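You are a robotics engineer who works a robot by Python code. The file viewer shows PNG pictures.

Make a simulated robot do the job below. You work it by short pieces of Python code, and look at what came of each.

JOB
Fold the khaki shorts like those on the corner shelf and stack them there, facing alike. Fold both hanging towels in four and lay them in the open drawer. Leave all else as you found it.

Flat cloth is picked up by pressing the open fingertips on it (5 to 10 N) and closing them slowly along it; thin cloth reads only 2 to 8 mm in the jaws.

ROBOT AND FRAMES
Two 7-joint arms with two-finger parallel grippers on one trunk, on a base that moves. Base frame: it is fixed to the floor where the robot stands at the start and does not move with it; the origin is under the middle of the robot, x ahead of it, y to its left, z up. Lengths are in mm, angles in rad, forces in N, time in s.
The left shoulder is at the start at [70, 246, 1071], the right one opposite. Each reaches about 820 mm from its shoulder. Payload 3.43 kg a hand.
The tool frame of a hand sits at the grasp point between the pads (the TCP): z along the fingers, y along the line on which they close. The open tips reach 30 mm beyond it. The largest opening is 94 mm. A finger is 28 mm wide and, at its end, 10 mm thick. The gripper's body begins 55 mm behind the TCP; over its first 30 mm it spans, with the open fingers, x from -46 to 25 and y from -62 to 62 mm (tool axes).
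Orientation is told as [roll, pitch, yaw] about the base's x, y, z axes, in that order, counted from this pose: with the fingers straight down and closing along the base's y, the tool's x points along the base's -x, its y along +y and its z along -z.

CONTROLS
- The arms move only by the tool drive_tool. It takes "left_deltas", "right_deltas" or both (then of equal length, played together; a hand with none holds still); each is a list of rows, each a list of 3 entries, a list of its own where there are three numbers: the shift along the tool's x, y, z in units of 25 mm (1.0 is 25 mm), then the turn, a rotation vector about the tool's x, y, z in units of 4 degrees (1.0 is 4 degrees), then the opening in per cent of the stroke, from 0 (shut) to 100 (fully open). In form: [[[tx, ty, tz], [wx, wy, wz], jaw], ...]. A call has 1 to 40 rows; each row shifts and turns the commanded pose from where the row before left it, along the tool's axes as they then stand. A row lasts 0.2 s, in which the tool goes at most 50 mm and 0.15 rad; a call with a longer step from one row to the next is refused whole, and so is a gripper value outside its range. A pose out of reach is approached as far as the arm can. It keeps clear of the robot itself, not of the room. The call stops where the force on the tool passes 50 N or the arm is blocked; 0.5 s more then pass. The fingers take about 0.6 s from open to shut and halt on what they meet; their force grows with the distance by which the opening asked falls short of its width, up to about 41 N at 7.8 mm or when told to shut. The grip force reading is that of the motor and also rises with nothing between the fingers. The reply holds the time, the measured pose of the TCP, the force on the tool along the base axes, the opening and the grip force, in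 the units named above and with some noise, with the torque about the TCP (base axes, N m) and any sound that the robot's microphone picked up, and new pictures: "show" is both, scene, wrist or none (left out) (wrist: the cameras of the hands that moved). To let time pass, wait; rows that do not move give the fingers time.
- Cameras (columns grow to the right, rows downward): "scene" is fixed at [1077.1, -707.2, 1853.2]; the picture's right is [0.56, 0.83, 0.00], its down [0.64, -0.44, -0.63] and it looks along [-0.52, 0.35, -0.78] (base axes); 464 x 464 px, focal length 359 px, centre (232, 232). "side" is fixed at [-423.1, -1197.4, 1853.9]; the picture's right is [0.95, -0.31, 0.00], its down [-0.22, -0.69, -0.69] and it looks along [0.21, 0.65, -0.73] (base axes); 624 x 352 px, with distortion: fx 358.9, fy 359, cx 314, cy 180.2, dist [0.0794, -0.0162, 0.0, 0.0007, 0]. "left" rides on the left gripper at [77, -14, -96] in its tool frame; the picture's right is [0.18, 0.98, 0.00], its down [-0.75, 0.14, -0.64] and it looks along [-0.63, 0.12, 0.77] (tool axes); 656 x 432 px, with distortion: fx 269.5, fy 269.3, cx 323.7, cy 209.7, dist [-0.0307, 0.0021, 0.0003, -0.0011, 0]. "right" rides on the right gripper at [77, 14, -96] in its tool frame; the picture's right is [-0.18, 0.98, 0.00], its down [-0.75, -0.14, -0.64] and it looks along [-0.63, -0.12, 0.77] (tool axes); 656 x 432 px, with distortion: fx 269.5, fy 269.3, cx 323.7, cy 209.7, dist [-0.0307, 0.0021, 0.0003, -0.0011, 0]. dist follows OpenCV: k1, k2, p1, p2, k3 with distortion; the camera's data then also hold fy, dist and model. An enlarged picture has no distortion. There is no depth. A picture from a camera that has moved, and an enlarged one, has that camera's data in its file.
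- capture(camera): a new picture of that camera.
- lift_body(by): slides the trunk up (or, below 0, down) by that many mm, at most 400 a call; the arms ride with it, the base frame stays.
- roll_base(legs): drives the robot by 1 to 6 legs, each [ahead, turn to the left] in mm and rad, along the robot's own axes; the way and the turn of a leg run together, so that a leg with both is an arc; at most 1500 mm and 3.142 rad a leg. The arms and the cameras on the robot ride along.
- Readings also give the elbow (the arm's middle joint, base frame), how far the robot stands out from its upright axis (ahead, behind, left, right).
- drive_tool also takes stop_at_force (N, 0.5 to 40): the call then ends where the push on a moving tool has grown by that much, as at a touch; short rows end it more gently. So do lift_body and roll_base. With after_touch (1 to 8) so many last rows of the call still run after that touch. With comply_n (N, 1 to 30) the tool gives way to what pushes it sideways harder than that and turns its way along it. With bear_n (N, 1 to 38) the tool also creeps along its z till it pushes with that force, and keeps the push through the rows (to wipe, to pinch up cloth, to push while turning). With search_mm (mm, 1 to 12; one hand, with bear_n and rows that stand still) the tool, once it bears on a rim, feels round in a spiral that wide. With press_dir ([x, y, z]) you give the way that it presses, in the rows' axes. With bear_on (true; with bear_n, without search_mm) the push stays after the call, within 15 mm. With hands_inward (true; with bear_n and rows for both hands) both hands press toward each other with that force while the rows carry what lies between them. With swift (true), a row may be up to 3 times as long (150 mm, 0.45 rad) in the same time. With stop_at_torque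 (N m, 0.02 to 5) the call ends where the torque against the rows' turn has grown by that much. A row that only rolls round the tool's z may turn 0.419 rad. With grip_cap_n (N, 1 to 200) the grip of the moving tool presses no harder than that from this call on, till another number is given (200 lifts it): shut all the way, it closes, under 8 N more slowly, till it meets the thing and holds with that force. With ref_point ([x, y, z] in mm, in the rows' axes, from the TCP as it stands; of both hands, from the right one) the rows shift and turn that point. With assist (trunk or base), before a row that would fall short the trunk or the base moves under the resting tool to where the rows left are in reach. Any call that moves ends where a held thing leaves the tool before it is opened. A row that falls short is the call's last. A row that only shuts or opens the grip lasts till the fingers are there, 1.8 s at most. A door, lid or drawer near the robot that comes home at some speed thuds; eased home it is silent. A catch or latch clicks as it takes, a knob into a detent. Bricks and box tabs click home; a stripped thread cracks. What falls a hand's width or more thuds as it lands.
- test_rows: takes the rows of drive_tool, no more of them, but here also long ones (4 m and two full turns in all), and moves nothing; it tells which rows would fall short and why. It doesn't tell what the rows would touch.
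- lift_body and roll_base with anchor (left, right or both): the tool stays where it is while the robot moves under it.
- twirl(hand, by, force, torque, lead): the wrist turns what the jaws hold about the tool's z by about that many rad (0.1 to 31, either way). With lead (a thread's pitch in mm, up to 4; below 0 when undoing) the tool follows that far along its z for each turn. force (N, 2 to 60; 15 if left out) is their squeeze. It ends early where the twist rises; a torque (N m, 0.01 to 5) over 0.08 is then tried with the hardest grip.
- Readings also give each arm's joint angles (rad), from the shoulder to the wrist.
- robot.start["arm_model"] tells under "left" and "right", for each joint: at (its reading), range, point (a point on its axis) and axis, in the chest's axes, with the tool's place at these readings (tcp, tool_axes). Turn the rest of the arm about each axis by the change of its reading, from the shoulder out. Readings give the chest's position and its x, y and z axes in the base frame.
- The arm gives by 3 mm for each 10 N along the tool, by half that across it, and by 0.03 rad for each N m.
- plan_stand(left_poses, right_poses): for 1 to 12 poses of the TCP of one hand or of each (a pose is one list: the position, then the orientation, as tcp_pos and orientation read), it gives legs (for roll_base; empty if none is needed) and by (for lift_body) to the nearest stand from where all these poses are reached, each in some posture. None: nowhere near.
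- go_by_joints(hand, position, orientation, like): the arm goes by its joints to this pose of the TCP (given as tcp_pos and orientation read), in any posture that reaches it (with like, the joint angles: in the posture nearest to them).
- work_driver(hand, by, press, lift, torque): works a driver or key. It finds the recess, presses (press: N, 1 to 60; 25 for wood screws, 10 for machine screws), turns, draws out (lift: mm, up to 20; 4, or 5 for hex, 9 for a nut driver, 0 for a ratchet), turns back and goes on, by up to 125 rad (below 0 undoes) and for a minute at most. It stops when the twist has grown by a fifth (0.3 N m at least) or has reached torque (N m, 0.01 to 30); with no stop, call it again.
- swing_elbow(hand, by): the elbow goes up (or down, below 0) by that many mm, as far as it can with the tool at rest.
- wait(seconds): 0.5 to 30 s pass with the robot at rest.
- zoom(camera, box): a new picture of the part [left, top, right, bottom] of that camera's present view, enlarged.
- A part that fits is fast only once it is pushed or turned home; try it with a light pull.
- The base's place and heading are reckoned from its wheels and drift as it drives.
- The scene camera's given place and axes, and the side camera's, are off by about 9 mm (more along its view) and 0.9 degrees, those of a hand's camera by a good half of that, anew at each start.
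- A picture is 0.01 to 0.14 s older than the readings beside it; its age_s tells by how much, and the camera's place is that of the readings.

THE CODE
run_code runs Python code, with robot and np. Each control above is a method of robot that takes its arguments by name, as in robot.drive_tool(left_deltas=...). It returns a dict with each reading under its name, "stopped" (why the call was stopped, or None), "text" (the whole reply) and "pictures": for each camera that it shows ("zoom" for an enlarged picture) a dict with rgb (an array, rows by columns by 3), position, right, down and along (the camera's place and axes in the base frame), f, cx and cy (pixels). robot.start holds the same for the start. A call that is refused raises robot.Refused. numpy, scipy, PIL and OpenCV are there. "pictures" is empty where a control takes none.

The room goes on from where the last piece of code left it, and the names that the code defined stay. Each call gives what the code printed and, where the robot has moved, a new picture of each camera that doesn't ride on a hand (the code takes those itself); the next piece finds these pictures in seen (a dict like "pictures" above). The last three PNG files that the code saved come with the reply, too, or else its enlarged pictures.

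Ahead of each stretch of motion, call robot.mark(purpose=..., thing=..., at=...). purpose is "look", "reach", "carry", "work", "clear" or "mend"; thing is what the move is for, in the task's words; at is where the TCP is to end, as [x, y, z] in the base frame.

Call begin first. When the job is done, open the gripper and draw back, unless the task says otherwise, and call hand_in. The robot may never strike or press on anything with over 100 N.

Request:
begin()

```text
The code runs in /workdir/runs/start0.
clock: 0.0
left_tcp_pos: [544.2, 177.7, 961.5]
left_orientation: [0.0, 0.0, 0.002]
left_force: [0.0, 0.0, 0.0]
left_torque: [0.0, 0.0, 0.0]
left_finger_gap: 94.1
left_grip_force: 0.2
left_joint angles: [2.581, -0.021, 0.171, 1.564, 0.246, -1.203, 0.532]
left_elbow: [248.0, 235.0, 1300.0]
right_tcp_pos: [406.3, -282.8, 943.2]
right_orientation: [0.0, 0.0, 0.0]
right_force: [0.0, 0.0, 0.0]
right_torque: [0.0, 0.0, 0.0]
right_finger_gap: 94.1
right_grip_force: 0.0
right_joint angles: [2.96, 0.01, -0.11, 2.178, 0.255, -0.909, 0.119]
right_elbow: [151.0, -252.0, 1350.0]
trunk travel left (down, up): [-651.0, 189.0]
robot x, y, heading: [1.2, 3.7, 0.001]
stands out: [600.0, 270.0, 310.0, 340.0]
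chest position: [0.1, -0.0, 1070.6]
chest axes: [[1.0, 0.0, -0.0001], [0.0, 1.0, 0.0], [0.0001, 0.0, 1.0]]
at 0 s; pictures: scene, side
```

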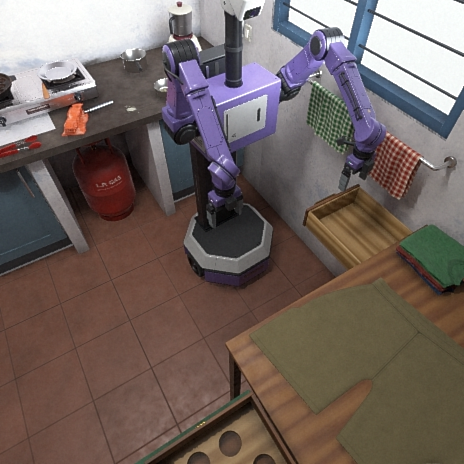

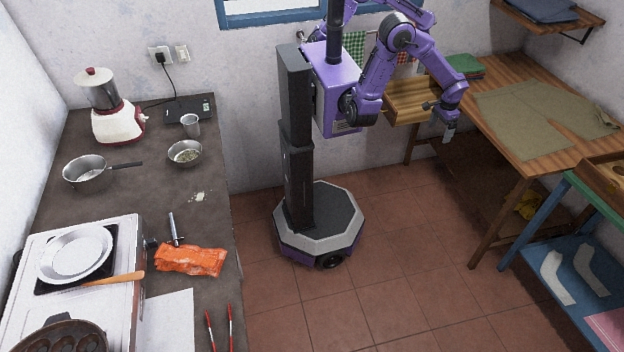

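```python
import json
from PIL import Image
print(robot.start.keys())
print(robot.start['arm_model'])
for k,v in robot.start['pictures'].items():
    print(k,{a:b for a,b in v.items() if a!='rgb'})
def save(p,name,s=1):
    im=Image.fromarray(np.asarray(p['rgb']).astype('uint8'))
    if s!=1: im=im.resize((int(im.width*s),int(im.height*s)),Image.LANCZOS)
    im.save(name)
z1=robot.zoom(camera='side',box=[460,0,624,170])
z2=robot.zoom(camera='scene',box=[230,230,464,464])
z3=robot.zoom(camera='scene',box=[280,50,464,290])
for i,z in enumerate([z1,z2,z3]):
    p=z['pictures']['zoom']; print(p['rgb'].shape,{a:b for a,b in p.items() if a!='rgb'}); save(p,f'z{i}.png')
```

```text
dict_keys(['stopped', 'text', 'clock', 'left_tcp_pos', 'left_orientation', 'left_force', 'left_torque', 'left_finger_gap', 'left_grip_force', 'left_joint angles', 'left_elbow', 'right_tcp_pos', 'right_orientation', 'right_force', 'right_torque', 'right_finger_gap', 'right_grip_force', 'right_joint angles', 'right_elbow', 'trunk travel left (down, up)', 'robot x, y, heading', 'stands out', 'chest position', 'chest axes', 'pictures', 'arm_model'])
{'left': {'at': [2.58169, -0.02147, 0.17034, 1.56329, 0.24574, -1.20201, 0.53163], 'range': [[-1.15192, 2.96706], [-0.40143, 2.56563], [-2.56563, 2.56563], [0.03491, 2.51327], [-2.86234, 2.86234], [-2.86234, 2.86234], [-3.00197, 3.00197]], 'point': [[69.9, 177.1, 0.1], [69.9, 246.3, 0.1], [116.0, 244.5, 73.7], [248.3, 235.1, 229.8], [353.4, 216.3, 199.4], [543.8, 177.7, 81.1], [543.9, 177.7, 26.1]], 'axis': [[0.0, -1.0, 0.0], [-0.8474, 0.0, 0.5309], [-0.5308, 0.0214, -0.8472], [0.1549, 0.9853, -0.0721], [-0.8372, 0.1697, 0.5199], [-0.4384, -0.747, 0.4999], [-0.0007, 0.0, 1.0]], 'slides': [False, False, False, False, False, False, False], 'tcp': [544.0, 177.7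, -108.9], 'tool_axes': [[-1.0, -0.0013, -0.0007], [-0.0013, 1.0, 0.0], [0.0007, 0.0, -1.0]]}, 'right': {'at': [2.95955, 0.00977, -0.11013, 2.17904, 0.25464, -0.90914, 0.11886], 'range': [[-1.15192, 2.96706], [-0.40143, 2.56563], [-2.56563, 2.56563], [0.03491, 2.51327], [-2.86234, 2.86234], [-2.86234, 2.86234], [-3.00197, 3.00197]], 'point': [[69.9, -177.0, 0.1], [69.9, -246.2, 0.1], [85.6, -247.1, 85.5], [151.2, -252.3, 279.5], [247.0, -263.5, 224.3], [405.9, -282.7, 62.7], [405.9, -282.7, 7.7]], 'axis': [[0.0, -1.0, 0.0], [0.9835, 0.0, -0.181], [0.181, -0.0098, 0.9834], [0.1099, 0.9939, -0.0103], [0.6987, -0.0846, -0.7104], [0.1032, -0.8597, -0.5002], [0.0007, 0.0001, -1.0]], 'slides': [False, False, False, False, False, False, False], 'tcp': [406.0, -282.7, -127.3], 'tool_axes': [[-1.0, -0.0001, -0.0007], [-0.0001, 1.0, 0.0001], [0.0007, 0.0001, -1.0]]}}
scene {'position': array([1077.1, -707.2, 1853.2]), 'right': array([0.5645, 0.8254, 0.    ]), 'down': array([ 0.6422, -0.4392, -0.6283]), 'along': array([-0.5186,  0.3547, -0.778 ]), 'f': 358.9, 'cx': 232.0, 'cy': 232.0, 'age_s': 0.094}
right {'position': array([ 328.8, -268.7, 1040.2]), 'right': array([0.1846, 0.9828, 0.0018]), 'down': array([ 0.7536, -0.1428,  0.6416]), 'along': array([ 0.6309, -0.1171, -0.7671]), 'f': 269.5, 'cx': 323.7, 'cy': 209.7, 'fy': 269.3, 'dist': array([-0.0307,  0.0021,  0.0003, -0.0011,  0.    ]), 'model': 'radial', 'age_s': 0.095}
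left {'position': array([ 466.9,  162.9, 1057.1]), 'right': array([-0.185 ,  0.9828,  0.0018]), 'down': array([0.7537, 0.1407, 0.6419]), 'along': array([ 0.6307,  0.1201, -0.7667]), 'f': 269.5, 'cx': 323.7, 'cy': 209.7, 'fy': 269.3, 'dist': array([-0.0307,  0.0021,  0.0003, -0.0011,  0.    ]), 'model': 'radial', 'age_s': 0.109}
side {'position': array([ -423.1, -1197.4,  1853.9]), 'right': array([ 0.9512, -0.3087,  0.    ]), 'down': array([-0.224 , -0.6902, -0.6881]), 'along': array([ 0.2124,  0.6545, -0.7256]), 'f': 358.9, 'cx': 314.0, 'cy': 180.2, 'fy': 359.0, 'dist': array([ 0.0794, -0.0162,  0.    ,  0.0007,  0.    ]), 'model': 'radial', 'age_s': 0.094}
(350, 624, 3) {'position': array([ -423.1, -1197.4,  1853.9]), 'right': array([ 0.9512, -0.3087,  0.    ]), 'down': array([-0.224 , -0.6902, -0.6881]), 'along': array([ 0.2124,  0.6545, -0.7256]), 'f': 760.5, 'cx': -44.8, 'cy': 370.7, 'age_s': 0.094}
(464, 464, 3) {'position': array([1077.1, -707.2, 1853.2]), 'right': array([0.5645, 0.8254, 0.    ]), 'down': array([ 0.6422, -0.4392, -0.6283]), 'along': array([-0.5186,  0.3547, -0.778 ]), 'f': 711.7, 'cx': 4.0, 'cy': 4.0, 'age_s': 0.094}
(464, 464, 3) {'position': array([1077.1, -707.2, 1853.2]), 'right': array([0.5645, 0.8254, 0.    ]), 'down': array([ 0.6422, -0.4392, -0.6283]), 'along': array([-0.5186,  0.3547, -0.778 ]), 'f': 693.9, 'cx': 15.5, 'cy': 351.9, 'age_s': 0.094}
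at 0 s; pictures: z0.png, z1.png, z2.png
```

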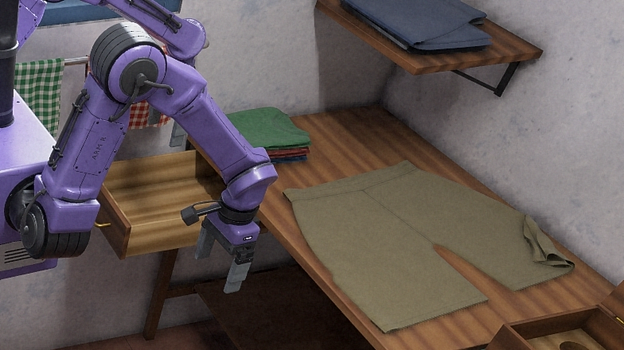

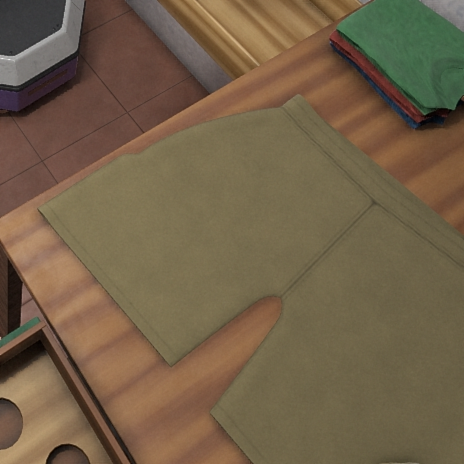

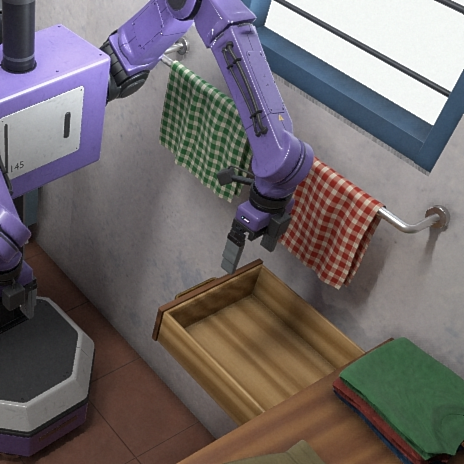

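```python
z1=robot.zoom(camera='side',box=[480,0,624,60])
z2=robot.zoom(camera='side',box=[540,80,624,170])
for i,z in enumerate([z1,z2]):
    p=z['pictures']['zoom']; print(p['rgb'].shape,{a:b for a,b in p.items() if a!='rgb'}); save(p,f'z{i}.png',1.5)
l=robot.capture(camera='left')['pictures']['left']; r=robot.capture(camera='right')['pictures']['right']
Image.fromarray(np.vstack([l['rgb'],r['rgb']])).resize((984,1296),Image.LANCZOS).save('lr.png')
```

```text
(350, 624, 3) {'position': array([ -423.1, -1197.4,  1853.9]), 'right': array([ 0.9512, -0.3087,  0.    ]), 'down': array([-0.224 , -0.6902, -0.6881]), 'along': array([ 0.2124,  0.6545, -0.7256]), 'f': 1676.8, 'cx': -750.9, 'cy': 827.4, 'age_s': 0.094}
(350, 624, 3) {'position': array([ -423.1, -1197.4,  1853.9]), 'right': array([ 0.9512, -0.3087,  0.    ]), 'down': array([-0.224 , -0.6902, -0.6881]), 'along': array([ 0.2124,  0.6545, -0.7256]), 'f': 1440.3, 'cx': -642.5, 'cy': 389.2, 'age_s': 0.094}
at 0 s; pictures: z0.png, z1.png, lr.png
```

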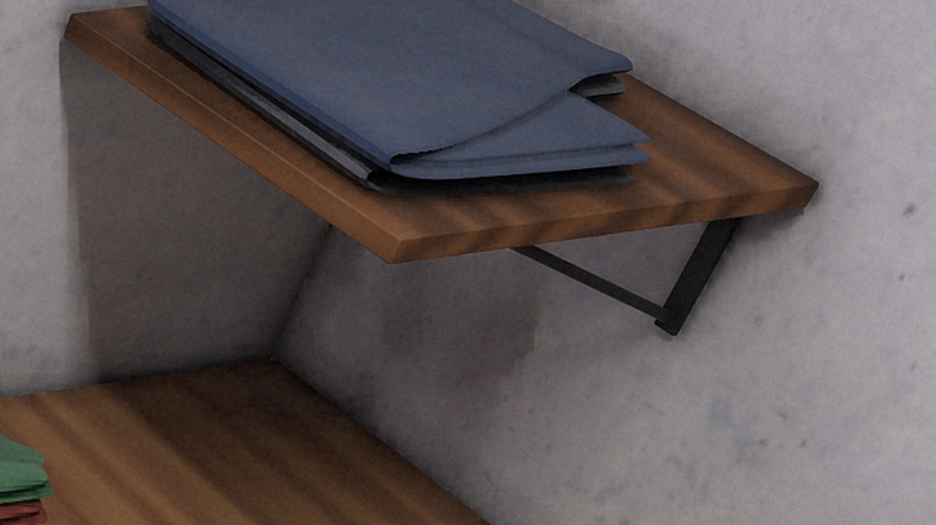

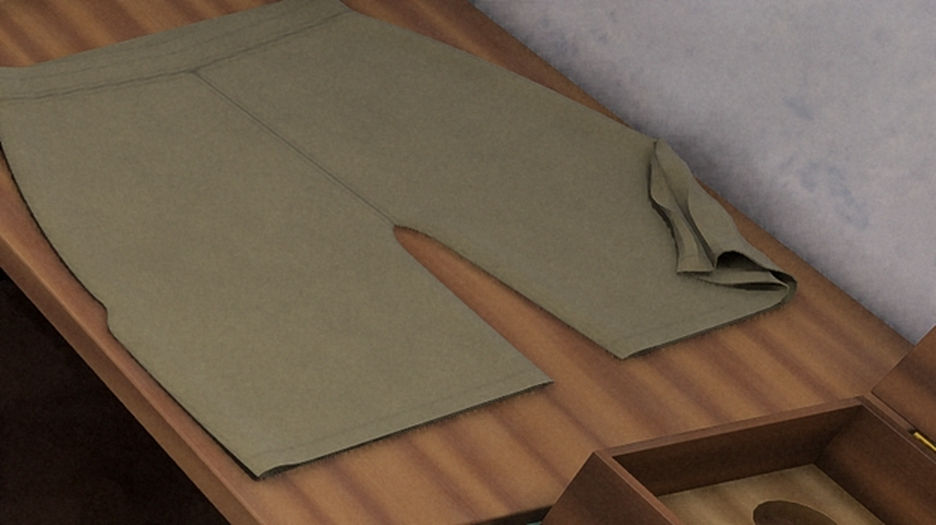

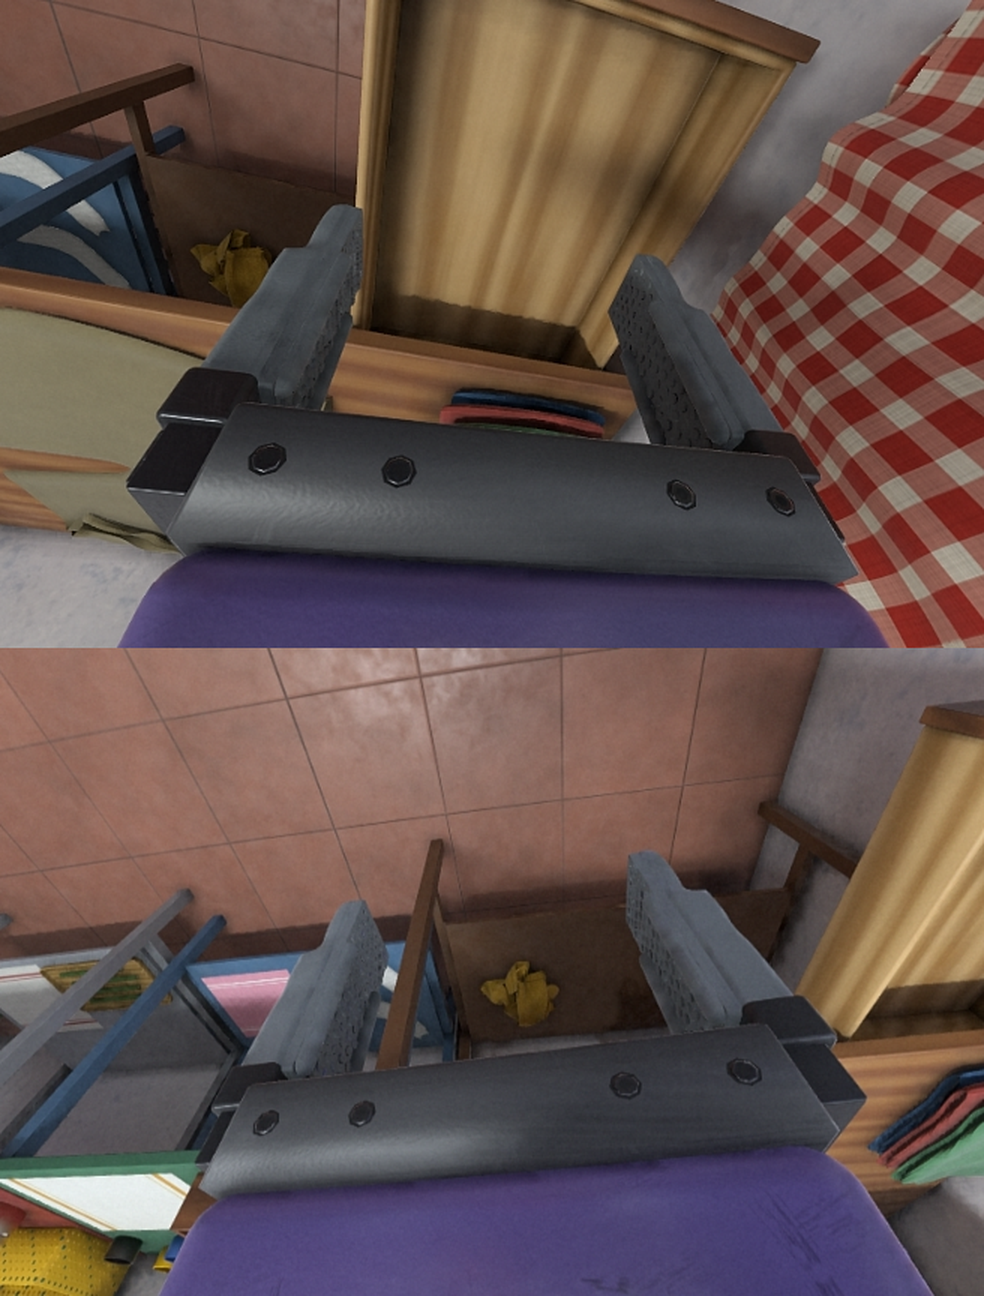

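```python
import cv2
from PIL import ImageDraw
np.set_printoptions(precision=1,suppress=True,linewidth=160)
def K(p): return np.array([[p['f'],0,p['cx']],[0,p.get('fy',p['f']),p['cy']],[0,0,1.]])
def Rc(p): return np.array([p['right'],p['down'],p['along']],float)
def ray(p,u,v):
    if p.get('dist') is not None:
        x,y=cv2.undistortPoints(np.array([[[u,v]]],float),K(p),np.array(p['dist'],float)).ravel()
    else: x,y=(u-p['cx'])/p['f'],(v-p['cy'])/p['f']
    d=Rc(p).T@np.array([x,y,1.]); return np.array(p['position'],float),d/np.linalg.norm(d)
def hit(p,u,v,val,ax=2):
    o,d=ray(p,u,v); return o+d*(val-o[ax])/d[ax]
def tri(*obs):
    A=np.zeros((3,3));b=np.zeros(3);rs=[ray(*o) for o in obs]
    for o,d in rs:
        M=np.eye(3)-np.outer(d,d);A+=M;b+=M@o
    X=np.linalg.solve(A,b)
    return X,[round(float(np.linalg.norm(np.cross(X-o,d))),1) for o,d in rs]
def proj(p,X):
    X=np.atleast_2d(np.array(X,float)); c=(X-p['position'])@Rc(p).T
    d=np.array(p['dist'],float) if p.get('dist') is not None else np.zeros(5)
    uv,_=cv2.projectPoints(c,np.zeros(3),np.zeros(3),K(p),d); return uv.reshape(-1,2)
def Z(cam,box): return robot.zoom(camera=cam,box=box)['pictures']['zoom']
sA=Z('side',[460,0,624,170]); cA=Z('scene',[230,230,464,464]); cB=Z('scene',[280,50,464,290])
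S0=robot.start['pictures']
pairs={'near hem outer':((385,332),(38,209)),'near hem inner':((488,299),(171,366)),'far hem inner':((513,290),(210,412)),'crotch':((433,245),(281,297)),'waist near':((283,191),(301,94)),'waist seam':((363,190),(374,203))}
for k,(a,b) in pairs.items(): print(k,tri((sA,*a),(cA,*b)))
print('table corner',tri((S0['side'],524,176),(S0['scene'],226,343)))
sB=Z('side',[330,10,480,135]); save(sB,'a.png',1.6)
sC=Z('side',[460,110,624,290]); save(sC,'b.png',1.6)
sD=Z('side',[470,65,624,175]); save(sD,'c.png',1.6)
```

```text
near hem outer (array([ 739.6, -411.9,  799.2]), [1.1, 1.1])
near hem inner (array([1019.3, -392.3,  794.8]), [1.5, 1.5])
far hem inner (array([1088.5, -388.1,  797.4]), [2.0, 2.0])
crotch (array([1042.1, -202.7,  795.6]), [0.6, 0.6])
waist near (array([831.6,  75.6, 808.3]), [1.2, 1.2])
waist seam (array([1026.6,   21.9,  803. ]), [1.0, 1.0])
table corner (array([ 711.2, -475.5,  779.5]), [5.4, 5.4])
at 0 s; pictures: a.png, b.png, c.png
```

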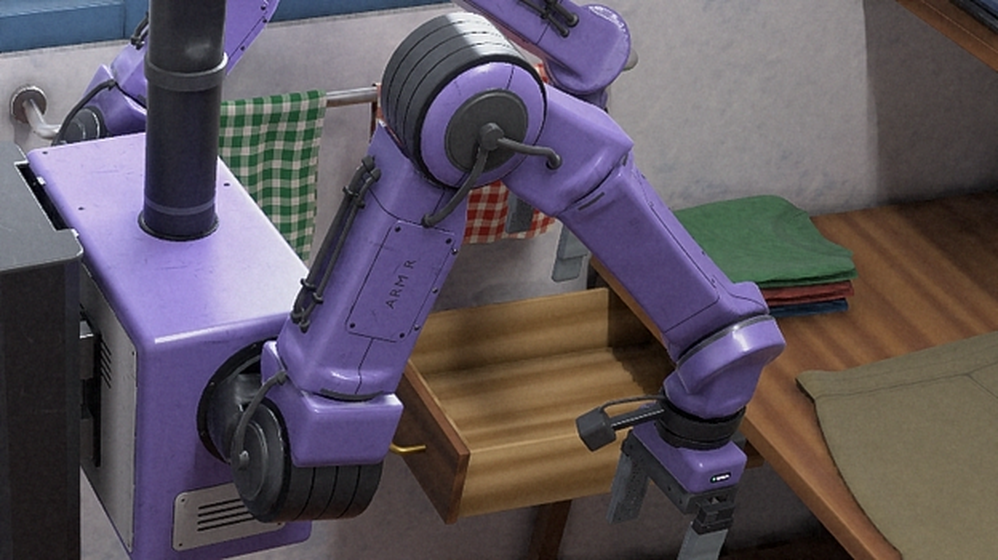

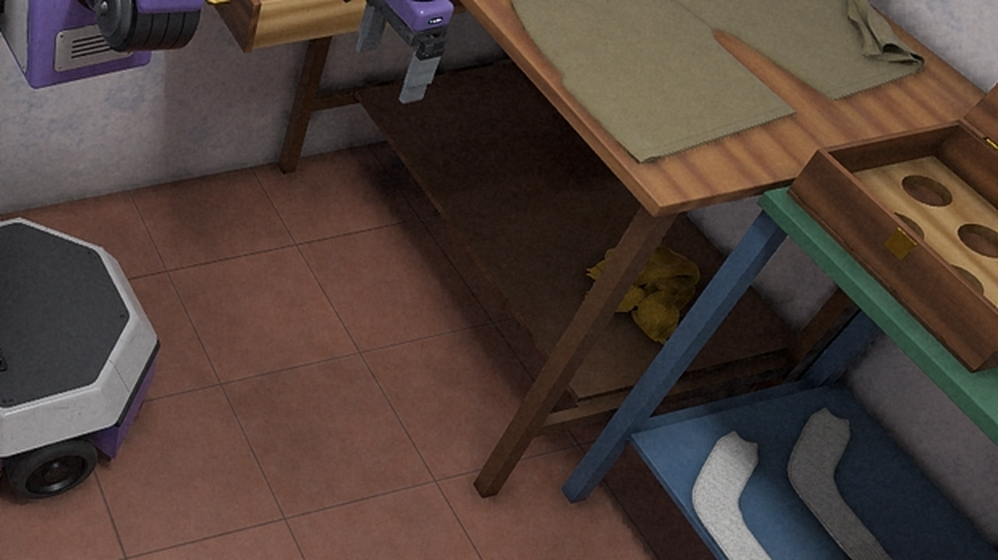

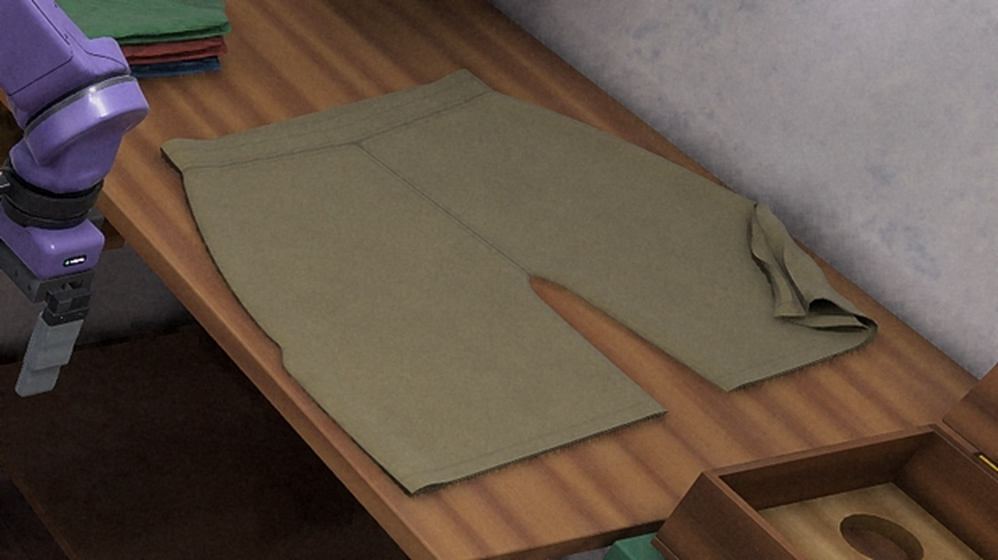

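```python
def ortho(p,z,xr,yr,res=1.0,grid=100,name=None):
    # picture: up=+x, left=+y
    xs=np.arange(xr[1],xr[0],-res); ys=np.arange(yr[1],yr[0],-res)
    X,Y=np.meshgrid(xs,ys,indexing='ij')
    P=np.stack([X,Y,np.full_like(X,z,dtype=float)],-1).reshape(-1,3)
    c=(P-p['position'])@Rc(p).T
    x=c[:,0]/c[:,2];y=c[:,1]/c[:,2]
    if p.get('dist') is not None:
        k1,k2,p1,p2,k3=p['dist'];r2=x*x+y*y;s=1+k1*r2+k2*r2*r2
        x,y=x*s+2*p1*x*y+p2*(r2+2*x*x),y*s+p1*(r2+2*y*y)+2*p2*x*y
    u=(x*p['f']+p['cx']);v=(y*p.get('fy',p['f'])+p['cy']);u[c[:,2]<=0]=-1
    im=cv2.remap(np.asarray(p['rgb']).astype('uint8'),u.reshape(X.shape).astype('float32'),v.reshape(X.shape).astype('float32'),cv2.INTER_CUBIC)
    im=Image.fromarray(im);d=ImageDraw.Draw(im,'RGBA')
    if grid:
        for gx in range(int(np.ceil(xr[0]/grid))*grid,int(xr[1])+1,grid):
            r=(xr[1]-gx)/res;d.line([(0,r),(im.width,r)],fill=(0,255,255,70));d.text((2,r),str(gx),fill=(255,255,0))
        for gy in range(int(np.ceil(yr[0]/grid))*grid,int(yr[1])+1,grid):
            r=(yr[1]-gy)/res;d.line([(r,0),(r,im.height)],fill=(0,255,255,70));d.text((r+2,2),str(gy),fill=(255,255,0))
    if name: im.save(name)
    return im
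sE=Z('side',[440,45,624,185])
ortho(sE,795,(600,1500),(-550,500),1.0,name='a.png')
cE=Z('scene',[215,200,464,464])
ortho(cE,795,(600,1500),(-550,500),1.0,name='b.png')
# shelf
sS=Z('side',[480,0,624,60])
for n,(u,v) in {'wall-table corner':(275,360)}.items(): print(n,hit(sS,u/1.5,v/1.5,793))
for zz in (1100,1150,1200,1250):
    print(zz,[hit(sS,u/1.5,v/1.5,zz) for u,v in [(75,14),(402,241),(818,183)]])
```

```text
wall-table corner [1374.1  388.4  793. ]
1100 [array([1077.4,  434.1, 1100. ]), array([1043.8,   39.1, 1100. ]), array([1378. ,   23.4, 1100. ])]
1150 [array([ 977.9,  325.9, 1150. ]), array([ 946.5,  -42.9, 1150. ]), array([1258.6,  -57.6, 1150. ])]
1200 [array([ 878.4,  217.7, 1200. ]), array([ 849.2, -124.9, 1200. ]), array([1139.1, -138.5, 1200. ])]
1250 [array([ 778.8,  109.5, 1250. ]), array([ 751.9, -206.9, 1250. ]), array([1019.7, -219.5, 1250. ])]
at 0 s; pictures: a.png, b.png
```

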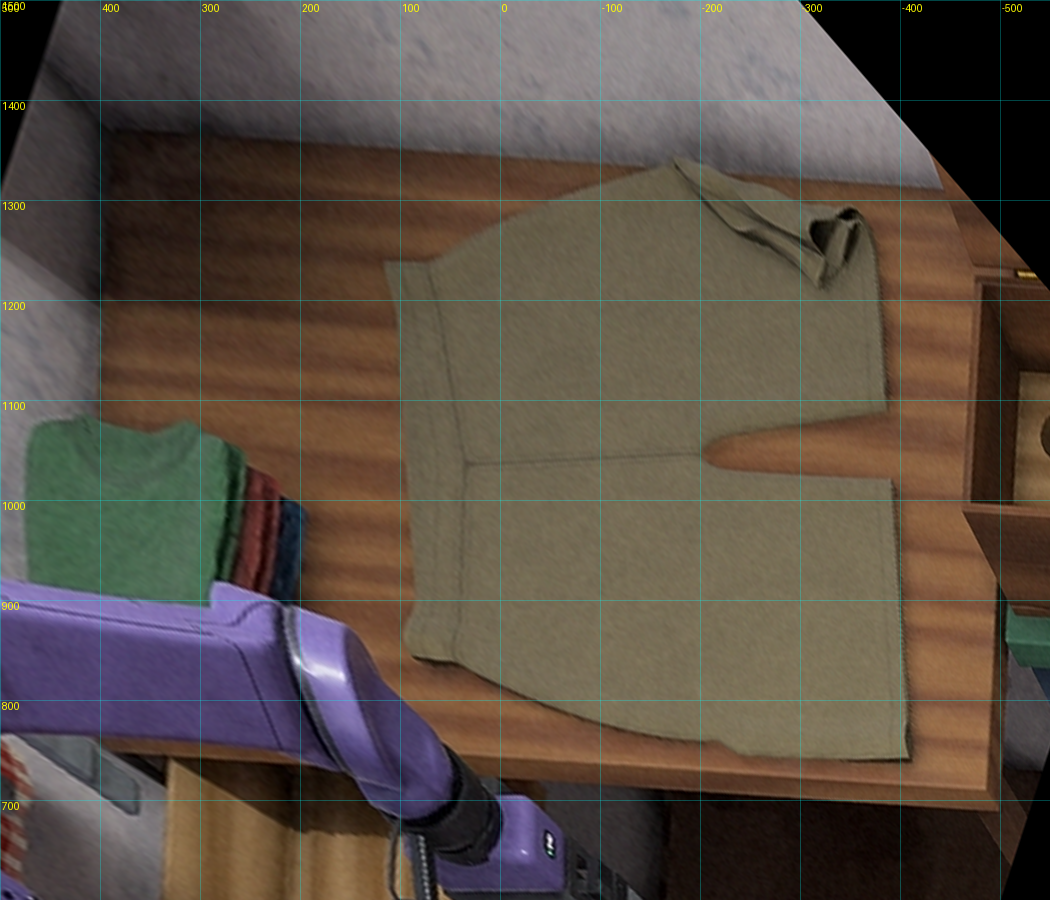

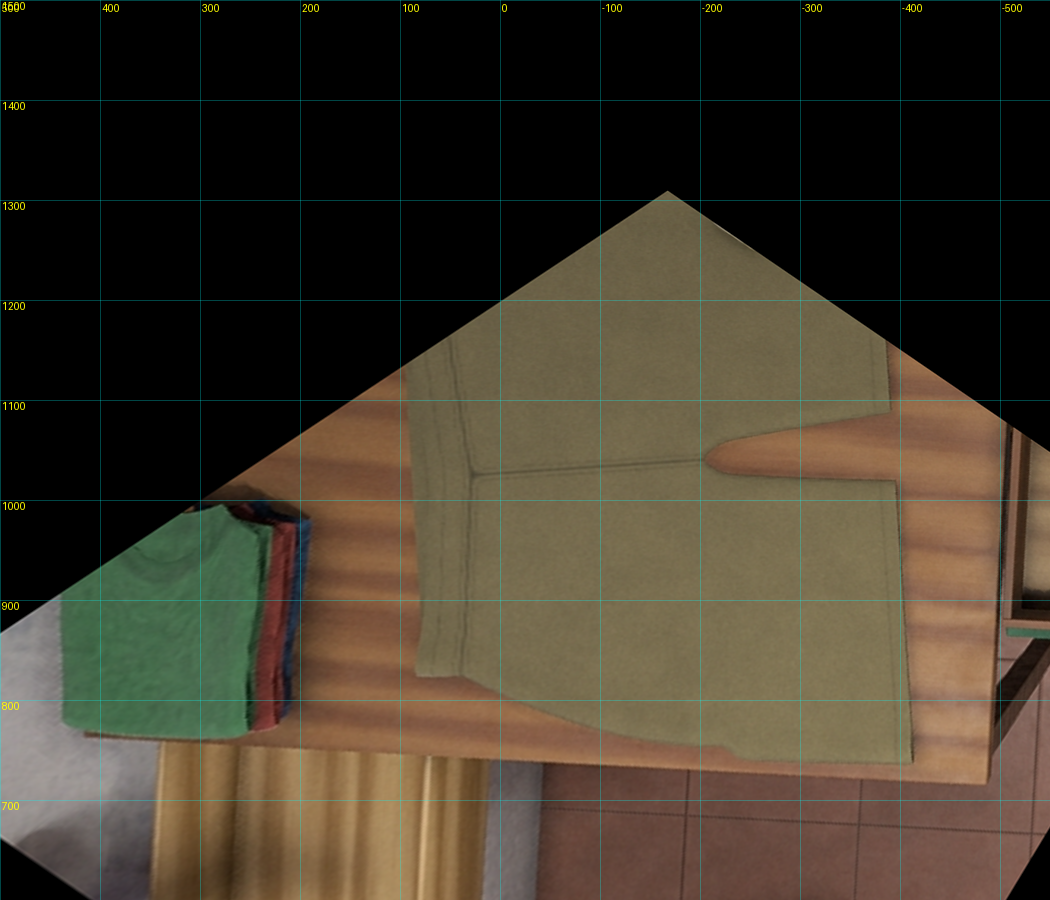

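```python
sS=Z('side',[490,0,610,45])
ortho(sS,1160,(950,1450),(-50,450),0.6,grid=50,name='a.png')
p=Z('side',[585,95,624,140]); save(p,'b.png',1.7); sDog=p
p=Z('scene',[295,60,455,220]); save(p,'c.png',2.2); cT=p
```

```text
at 0 s; pictures: a.png, b.png, c.png
```

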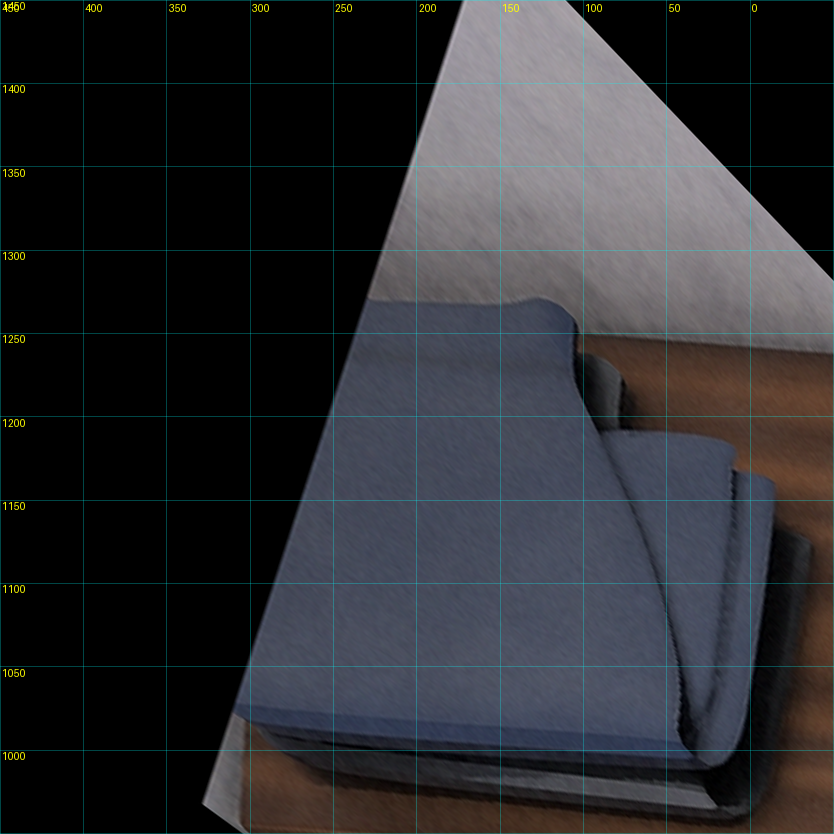

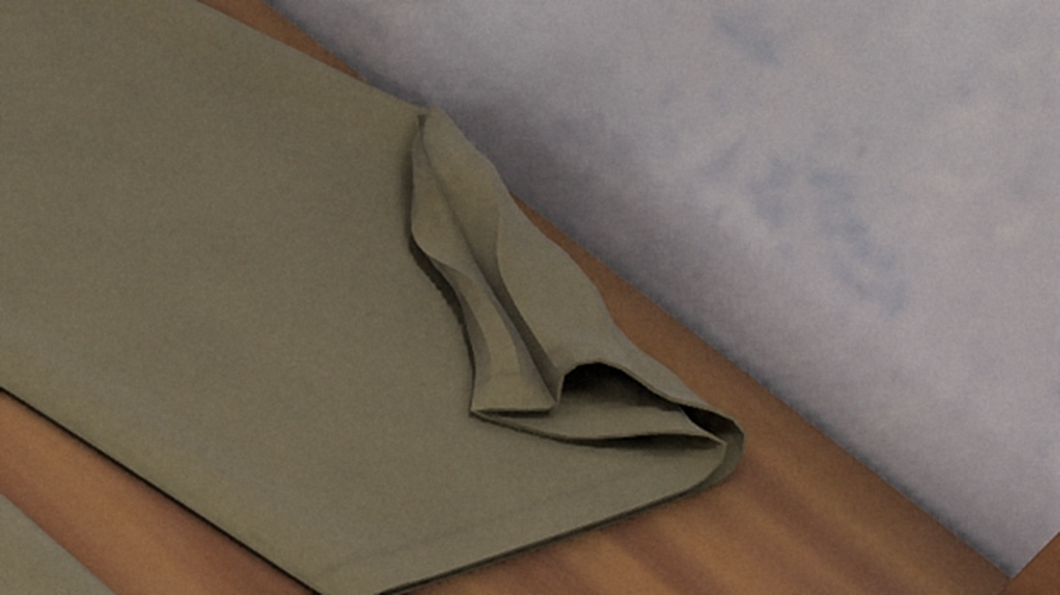

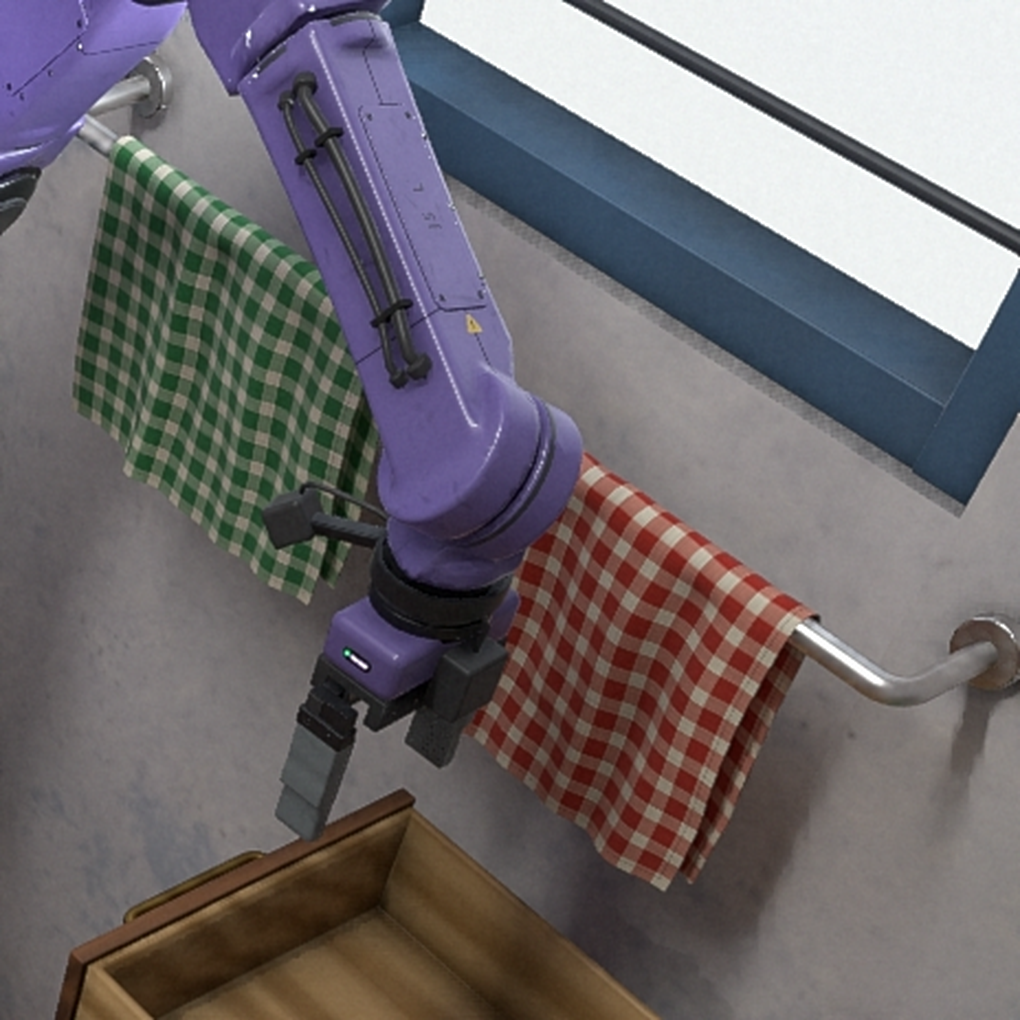

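```python
def o(p,u,v,s): return (p,u/s,v/s)
print('rail left mount',tri(o(cT,150,88,2.2),o(sB,28,103,1.6)))
print('drawer front right top',tri(o(cT,72,952,2.2),o(sB,465,455,1.6)))
print('red bottom right',tri(o(cT,668,888,2.2),o(sB,557,217,1.6)))
Ls=S0['left']
print('drawer front left top',tri(o(cT,408,792,2.2),o(Ls,820,43,1.5)))
print('drawer inner bottom front-left',tri(o(cT,380,907,2.2),o(Ls,722,57,1.5)))
print('drawer inner top front-left',tri(o(cT,408,815,2.2),o(Ls,785,67,1.5)))
print('leg near right floor',hit(sC,486/1.6,495/1.6,0),'leg left',hit(sC,290/1.6,170/1.6,0),'blue leg',hit(sC,577/1.6,500/1.6,0))
Rs=S0['right']
print('lower shelf corner right',tri(o(sC,570,400,1.6),o(Rs,446,922-648,1.5)))
print('lower shelf corner left',tri(o(sC,355,93,1.6),o(Rs,785,890-648,1.5)))
for yy in (340,360,380,400):
    print(yy,'green TL',hit(*o(cT,120,140,2.2),yy,1),'green TR side',hit(*o(sB,322,92,1.6),yy,1),'red TL side',hit(*o(sB,377,85,1.6),yy,1),'red TR',hit(*o(cT,815,617,2.2),yy,1))
    print('   gBL',hit(*o(cT,73,405,2.2),yy,1),'gBR',hit(*o(cT,307,602,2.2),yy,1),'rBL',hit(*o(cT,468,732,2.2),yy,1),'rBR',hit(*o(cT,668,888,2.2),yy,1))
print('wall floor', hit(sC,100/1.6,205/1.6,0),hit(sC,260/1.6,165/1.6,0))
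p=Z('side',[260,0,420,280]); save(p,'a.png',2)
p=Z('scene',[150,20,330,300]); save(p,'b.png',2)
```

```text
rail left mount (array([  41.3,  455.1, 1071.9]), [1.6, 1.6])
drawer front right top (array([431.8,  98.8, 774.4]), [2.4, 2.4])
red bottom right (array([656.3, 340.7, 891.5]), [4.3, 4.3])
drawer front left top (array([458. , 360.7, 792.4]), [7.6, 7.6])
drawer inner bottom front-left (array([477.4, 349.2, 708.5]), [4.7, 4.7])
drawer inner top front-left (array([472.5, 347.6, 790.9]), [6.2, 6.2])
leg near right floor [ 752.3 -461.4    0. ] leg left [818.2 413.4   0. ] blue leg [ 903.8 -521.2    0. ]
lower shelf corner right (array([ 829.5, -454.5,  260.4]), [2.5, 2.5])
lower shelf corner left (array([731.1, 156.9, 465.6]), [8.3, 8.3])
340 green TL [ 128.   340.  1110.3] green TR side [ 330.6  340.  1091.3] red TL side [ 394.  340. 1090.] red TR [ 659.2  340.  1089. ]
   gBL [130.  340.  918.3] gBR [360.3 340.  899.8] rBL [500.4 340.  891.9] rBR [656.4 340.  886.4]
360 green TL [ 109.8  360.  1096.1] green TR side [ 340.4  360.  1081.4] red TL side [ 404.6  360.  1080.1] red TR [ 651.3  360.  1074.4]
   gBL [112.  360.  900.5] gBR [346.6 360.  881.6] rBL [489.4 360.  873.6] rBR [648.4 360.  868. ]
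380 green TL [  91.7  380.  1082. ] green TR side [ 350.2  380.  1071.4] red TL side [ 415.3  380.  1070.1] red TR [ 643.3  380.  1059.8]
   gBL [ 93.9 380.  882.6] gBR [332.9 380.  863.3] rBL [478.4 380.  855.2] rBR [640.3 380.  849.5]
400 green TL [  73.6  400.  1067.8] green TR side [ 360.   400.  1061.5] red TL side [ 425.9  400.  1060.2] red TR [ 635.3  400.  1045.2]
   gBL [ 75.8 400.  864.7] gBR [319.2 400.  845.1] rBL [467.3 400.  836.8] rBR [632.3 400.  831. ]
wall floor [353.1 444.2   0. ] [759.2 450.3   0. ]
at 0 s; pictures: a.png, b.png
```

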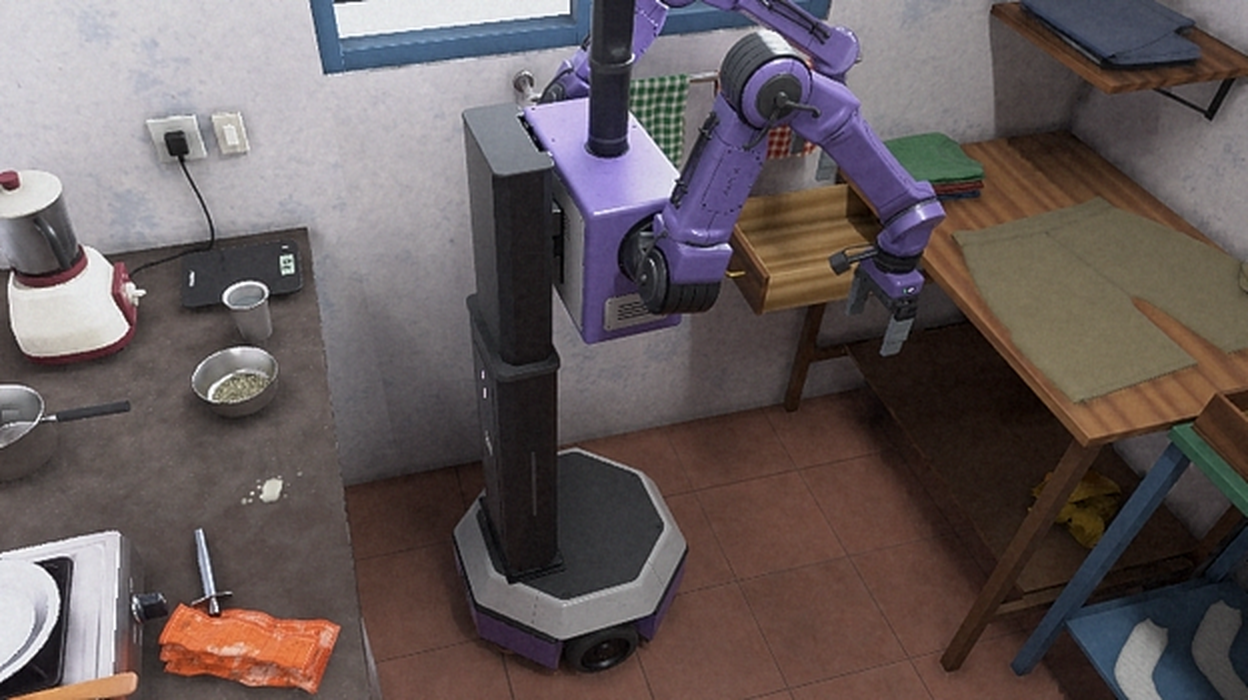

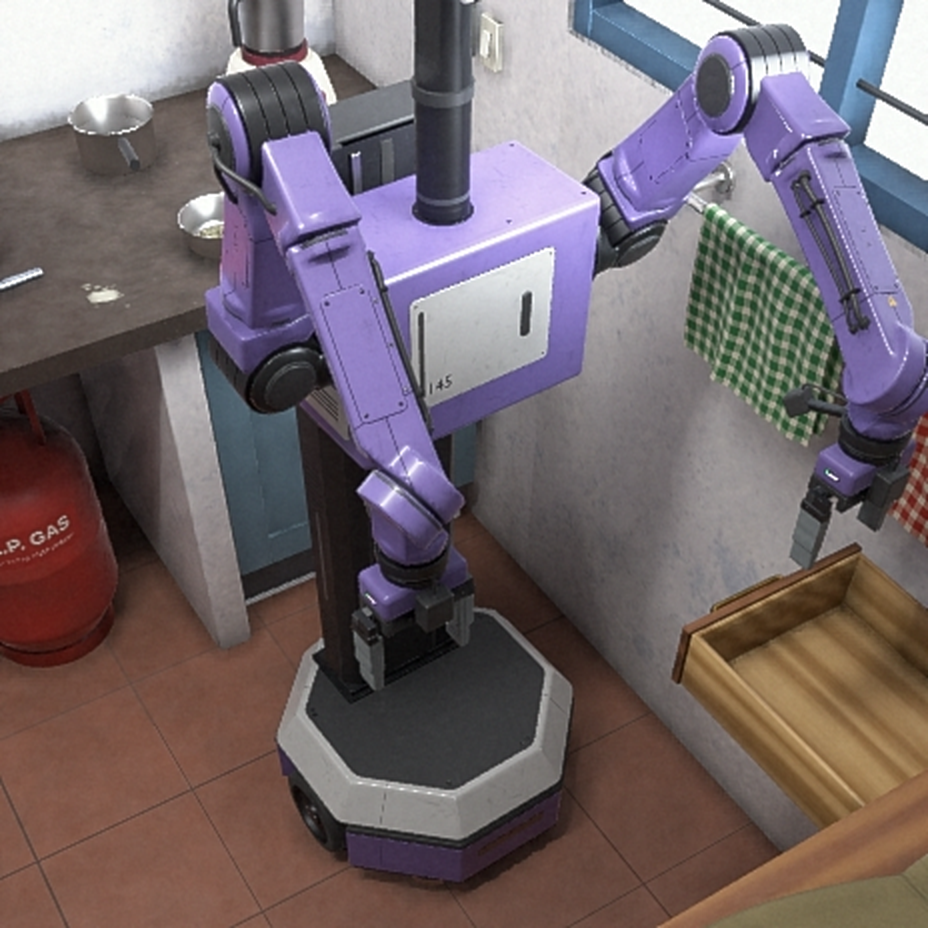

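```python
from scipy.spatial.transform import Rotation as Ro, Slerp
from scipy.interpolate import PchipInterpolator, CubicSpline
from scipy.optimize import least_squares
R0=np.diag([-1.,1,-1])
def RPY(o): return Ro.from_euler('xyz',o).as_matrix()@R0
def toRPY(R): return Ro.from_matrix(R@R0).as_euler('xyz')
def rot(ax,deg): return Ro.from_euler(ax,deg,degrees=True).as_matrix()
def ORI(tilt=0,head=0,spin=0):
    # fingers lean by tilt (deg) toward heading head; spin about the fingers
    return rot('z',head)@rot('y',-tilt)@rot('z',spin)@R0
ST=dict(robot.start)
def upd(r):
    for k,v in r.items():
        if k not in('pictures','text'): ST[k]=v
    return r
def pose(h): return np.array(ST[h+'_tcp_pos'],float),RPY(ST[h+'_orientation'])
JAW={'left':100.,'right':100.}
def rep():
    for h in('left','right'):
        print(h,np.array(ST[h+'_tcp_pos']),np.degrees(ST[h+'_orientation']),'gap',ST[h+'_finger_gap'],'gf',ST[h+'_grip_force'],'F',np.array(ST[h+'_force']),'elb',ST[h+'_elbow'],'q',[round(a,2) for a in ST[h+'_joint angles']])
    print('base',ST['robot x, y, heading'],'chest',ST['chest position'],'stopped',ST['stopped'],'t',ST['clock'])
def path(h,wps,n,ease=True,start=None):
    # wps: list of (fraction of time, pos, R, jaw); returns n poses
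    p0,Rr=start[:2] if start else pose(h); j0=start[2] if start else JAW[h]
    ts=[0];P=[p0];Rs=[Rr];J=[j0]
    for t,p,R,j in wps:
        ts.append(t);P.append(np.array(p,float) if p is not None else P[-1]);Rs.append(R if R is not None else Rs[-1]);J.append(j if j is not None else J[-1])
    ts=np.array(ts,float)/ts[-1]
    u=np.arange(1,n+1)/n
    if ease:
        a=min(0.25,3/n); uu=np.linspace(0,1,1001); v=np.minimum(1,np.minimum(uu,1-uu)/a+0.15); s=np.cumsum(v); s=(s-s[0])/(s[-1]-s[0]); u=np.interp(u,uu,s)
    u=np.clip(u,0,1)
    pp=PchipInterpolator(ts,np.array(P))(u); rr=Slerp(ts,Ro.from_matrix(Rs))(u).as_matrix(); jj=np.interp(u,ts,J)
    return [(a,b,float(c)) for a,b,c in zip(pp,rr,jj)]
def rows(h,ps):
    p,R=pose(h);out=[]
    for q,Q,j in ps:
        out.append([(R.T@(q-p)/25).tolist(),(np.degrees(Ro.from_matrix(R.T@Q).as_rotvec())/4).tolist(),float(np.clip(j,0,100))]);p,R=q,Q
    return out
def args(L,Rr):
    a={}
    if L is not None:a['left_deltas']=rows('left',L)
    if Rr is not None:a['right_deltas']=rows('right',Rr)
    return a
def test(L=None,R=None):
    a=args(L,R)
    for k,v in a.items(): print(k,'max step',round(max(np.linalg.norm(r[0]) for r in v)*25,1),'mm',round(max(np.linalg.norm(r[1]) for r in v)*4,1),'deg')
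    r=robot.test_rows(**a); print(r['text']); return r
def go(L=None,R=None,show='none',**kw):
    r=upd(robot.drive_tool(**args(L,R),show=show,**kw))
    if L is not None:JAW['left']=L[-1][2]
    if R is not None:JAW['right']=R[-1][2]
    if r['stopped']: print('STOPPED:',r['stopped'])
    return r
AM=robot.start['arm_model']
def fk(h,q):
    m=AM[h];R=np.eye(3);t=np.zeros(3);pts=[]
    for i in range(7):
        a=np.array(m['axis'][i]);a=a/np.linalg.norm(a);c=np.array(m['point'][i])
        pts.append(R@c+t)
        Q=Ro.from_rotvec(a*(q[i]-m['at'][i])).as_matrix()
        t=t+R@(c-Q@c);R=R@Q
    return R@np.array(m['tcp'])+t,R@np.array(m['tool_axes']).T,np.array(pts)
def ik(h,p,R,base,q0=None,wq=3.0,elbow=None):
    bx,by,bh,bz=base;B=rot('z',np.degrees(bh));o_=np.array([bx,by,bz])
    pl=B.T@(np.array(p)-o_);Rl=B.T@R
    q0=np.array(ST[h+'_joint angles'] if q0 is None else q0,float);rg=np.array(AM[h]['range'])
    def f(q):
        a,b,pts=fk(h,q)
        e=[a-pl,300*Ro.from_matrix(b@Rl.T).as_rotvec(),wq*(q-q0)]
        if elbow is not None: e.append(0.02*(B@pts[3]+o_-elbow))
        return np.concatenate(e)
    s=least_squares(f,np.clip(q0,rg[:,0]+.04,rg[:,1]-.04),bounds=(rg[:,0]+.03,rg[:,1]-.03))
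    a,b,pts=fk(h,s.x)
    return s.x,float(np.linalg.norm(s.fun[:6])),pts@B.T+o_
def chk(h,lst,base,q=None,**kw):
    for p,R in lst:
        q,e,pts=ik(h,p,R,base,q,**kw)
        print(h,np.array(p),'err %.1f'%e,'q',[round(float(a),2) for a in q],'elb',pts[3].round(),'wr',pts[5].round())
    return q
for bz in (1070,1150):
    base=(450,-130,-0.056,bz);print(base)
    chk('left',[((1020,40,930),ORI(40,-3)),((1220,85,827),ORI(40,-3)),((1035,75,930),ORI(40,-3)),((845,65,840),ORI(40,-3))],base)
    chk('right',[((1020,-350,930),ORI(30,-3)),((1200,-330,827),ORI(30,-3)),((1035,-360,950),ORI(30,-3)),((760,-390,840),ORI(30,-3))],base)
sS=Z('side',[480,0,624,60])
print('bracket',hit(sS,672/1.5,335/1.5,1352,0),hit(sS,730/1.5,222/1.5,1352,0),hit(sS,515/1.5,248/1.5,45,1))
p=Z('side',[260,0,420,280]);p2=Z('scene',[150,20,330,300])
print('chest low front',hit(p2,583/2,372/2,177,1),hit(p2,600/2,192/2,177,1),hit(p,585/2,343/2,-177,1),hit(p,680/2,327/2,-177,1))
print('base front',hit(p2,463/2,880/2,40),hit(p2,557/2,822/2,40),'mast',hit(p,510/2,580/2,-60,1),hit(p,560/2,570/2,-60,1))
```

```text
(450, -130, -0.056, 1070)
left [1020   40  930] err 0.1 q [2.74, -0.15, 0.07, 2.07, -0.07, 0.04, 0.21] elb [ 670.   60. 1322.] wr [ 898.   46. 1076.]
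left [1220   85  827] err 0.1 q [1.95, 0.05, 0.05, 1.03, -0.08, -0.26, 0.14] elb [ 813.  110. 1150.] wr [1098.   91.  973.]
left [1035   75  930] err 0.1 q [2.7, -0.03, 0.01, 2.03, -0.1, 0.03, 0.12] elb [ 683.   93. 1319.] wr [ 913.   81. 1076.]
left [845  65 840] err 47.6 q [2.62, -0.18, 0.13, 2.48, -0.02, 0.6, -0.05] elb [ 697.   47. 1302.] wr [771.  59. 975.]
right [1020 -350  930] err 0.0 q [2.66, -0.17, 0.06, 1.86, 0.24, -0.31, 0.09] elb [ 667. -338. 1309.] wr [ 925. -345. 1095.]
right [1200 -330  827] err 0.2 q [1.82, -0.19, -0.08, 0.7, 0.23, -0.69, 0.34] elb [ 792. -344. 1112.] wr [1105. -325.  992.]
right [1035 -360  950] err 0.1 q [2.66, -0.12, 0.06, 1.79, 0.14, -0.39, 0.18] elb [ 668. -354. 1311.] wr [ 940. -355. 1115.]
right [ 760 -390  840] err 81.7 q [2.68, -0.05, 0.02, 2.48, -0.14, 0.25, 0.06] elb [ 663. -374. 1315.] wr [ 755. -388.  993.]
(450, -130, -0.056, 1150)
left [1020   40  930] err 0.1 q [2.51, -0.2, 0.04, 2.04, -0.11, 0.28, 0.17] elb [ 722.   42. 1361.] wr [ 898.   46. 1076.]
left [1220   85  827] err 0.2 q [1.73, 0.05, 0.05, 0.86, -0.09, -0.2, 0.12] elb [ 824.  108. 1166.] wr [1098.   91.  973.]
left [1035   75  930] err 0.1 q [2.48, -0.06, -0.0, 2.0, -0.12, 0.26, 0.05] elb [ 734.   84. 1359.] wr [ 913.   81. 1076.]
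left [845  65 840] err 7.0 q [2.29, -0.27, 0.08, 2.48, -0.18, 1.04, -0.06] elb [ 757.   19. 1312.] wr [729.  70. 981.]
right [1020 -350  930] err 0.1 q [2.46, -0.17, 0.05, 1.85, 0.19, -0.09, 0.04] elb [ 711. -339. 1353.] wr [ 925. -345. 1095.]
right [1200 -330  827] err 0.6 q [1.55, -0.17, -0.09, 0.45, 0.16, -0.68, 0.37] elb [ 793. -350. 1116.] wr [1105. -325.  992.]
right [1035 -360  950] err 0.1 q [2.48, -0.12, 0.05, 1.8, 0.02, -0.18, 0.2] elb [ 708. -354. 1358.] wr [ 940. -355. 1115.]
right [ 760 -390  840] err 44.6 q [2.26, -0.16, -0.01, 2.48, -0.28, 0.83, -0.01] elb [ 747. -346. 1310.] wr [ 704. -386.  979.]
bracket [1352.    47.3  982.6] [1352.    49.9 1064.9] [1154.9   45.  1076.7]
chest low front [116.1 177.  929.8] [ 110.6  177.  1168.1] [ -49.1 -177.   945.6] [ 110.7 -177.   937.2]
base front [222.8 -68.7  40. ] [220.4 141.3  40. ] mast [-165.6  -60.   212.1] [-50.7 -60.  200.1]
at 0 s; pictures: 023_zoom.png, 024_zoom.png, 025_zoom.png
```

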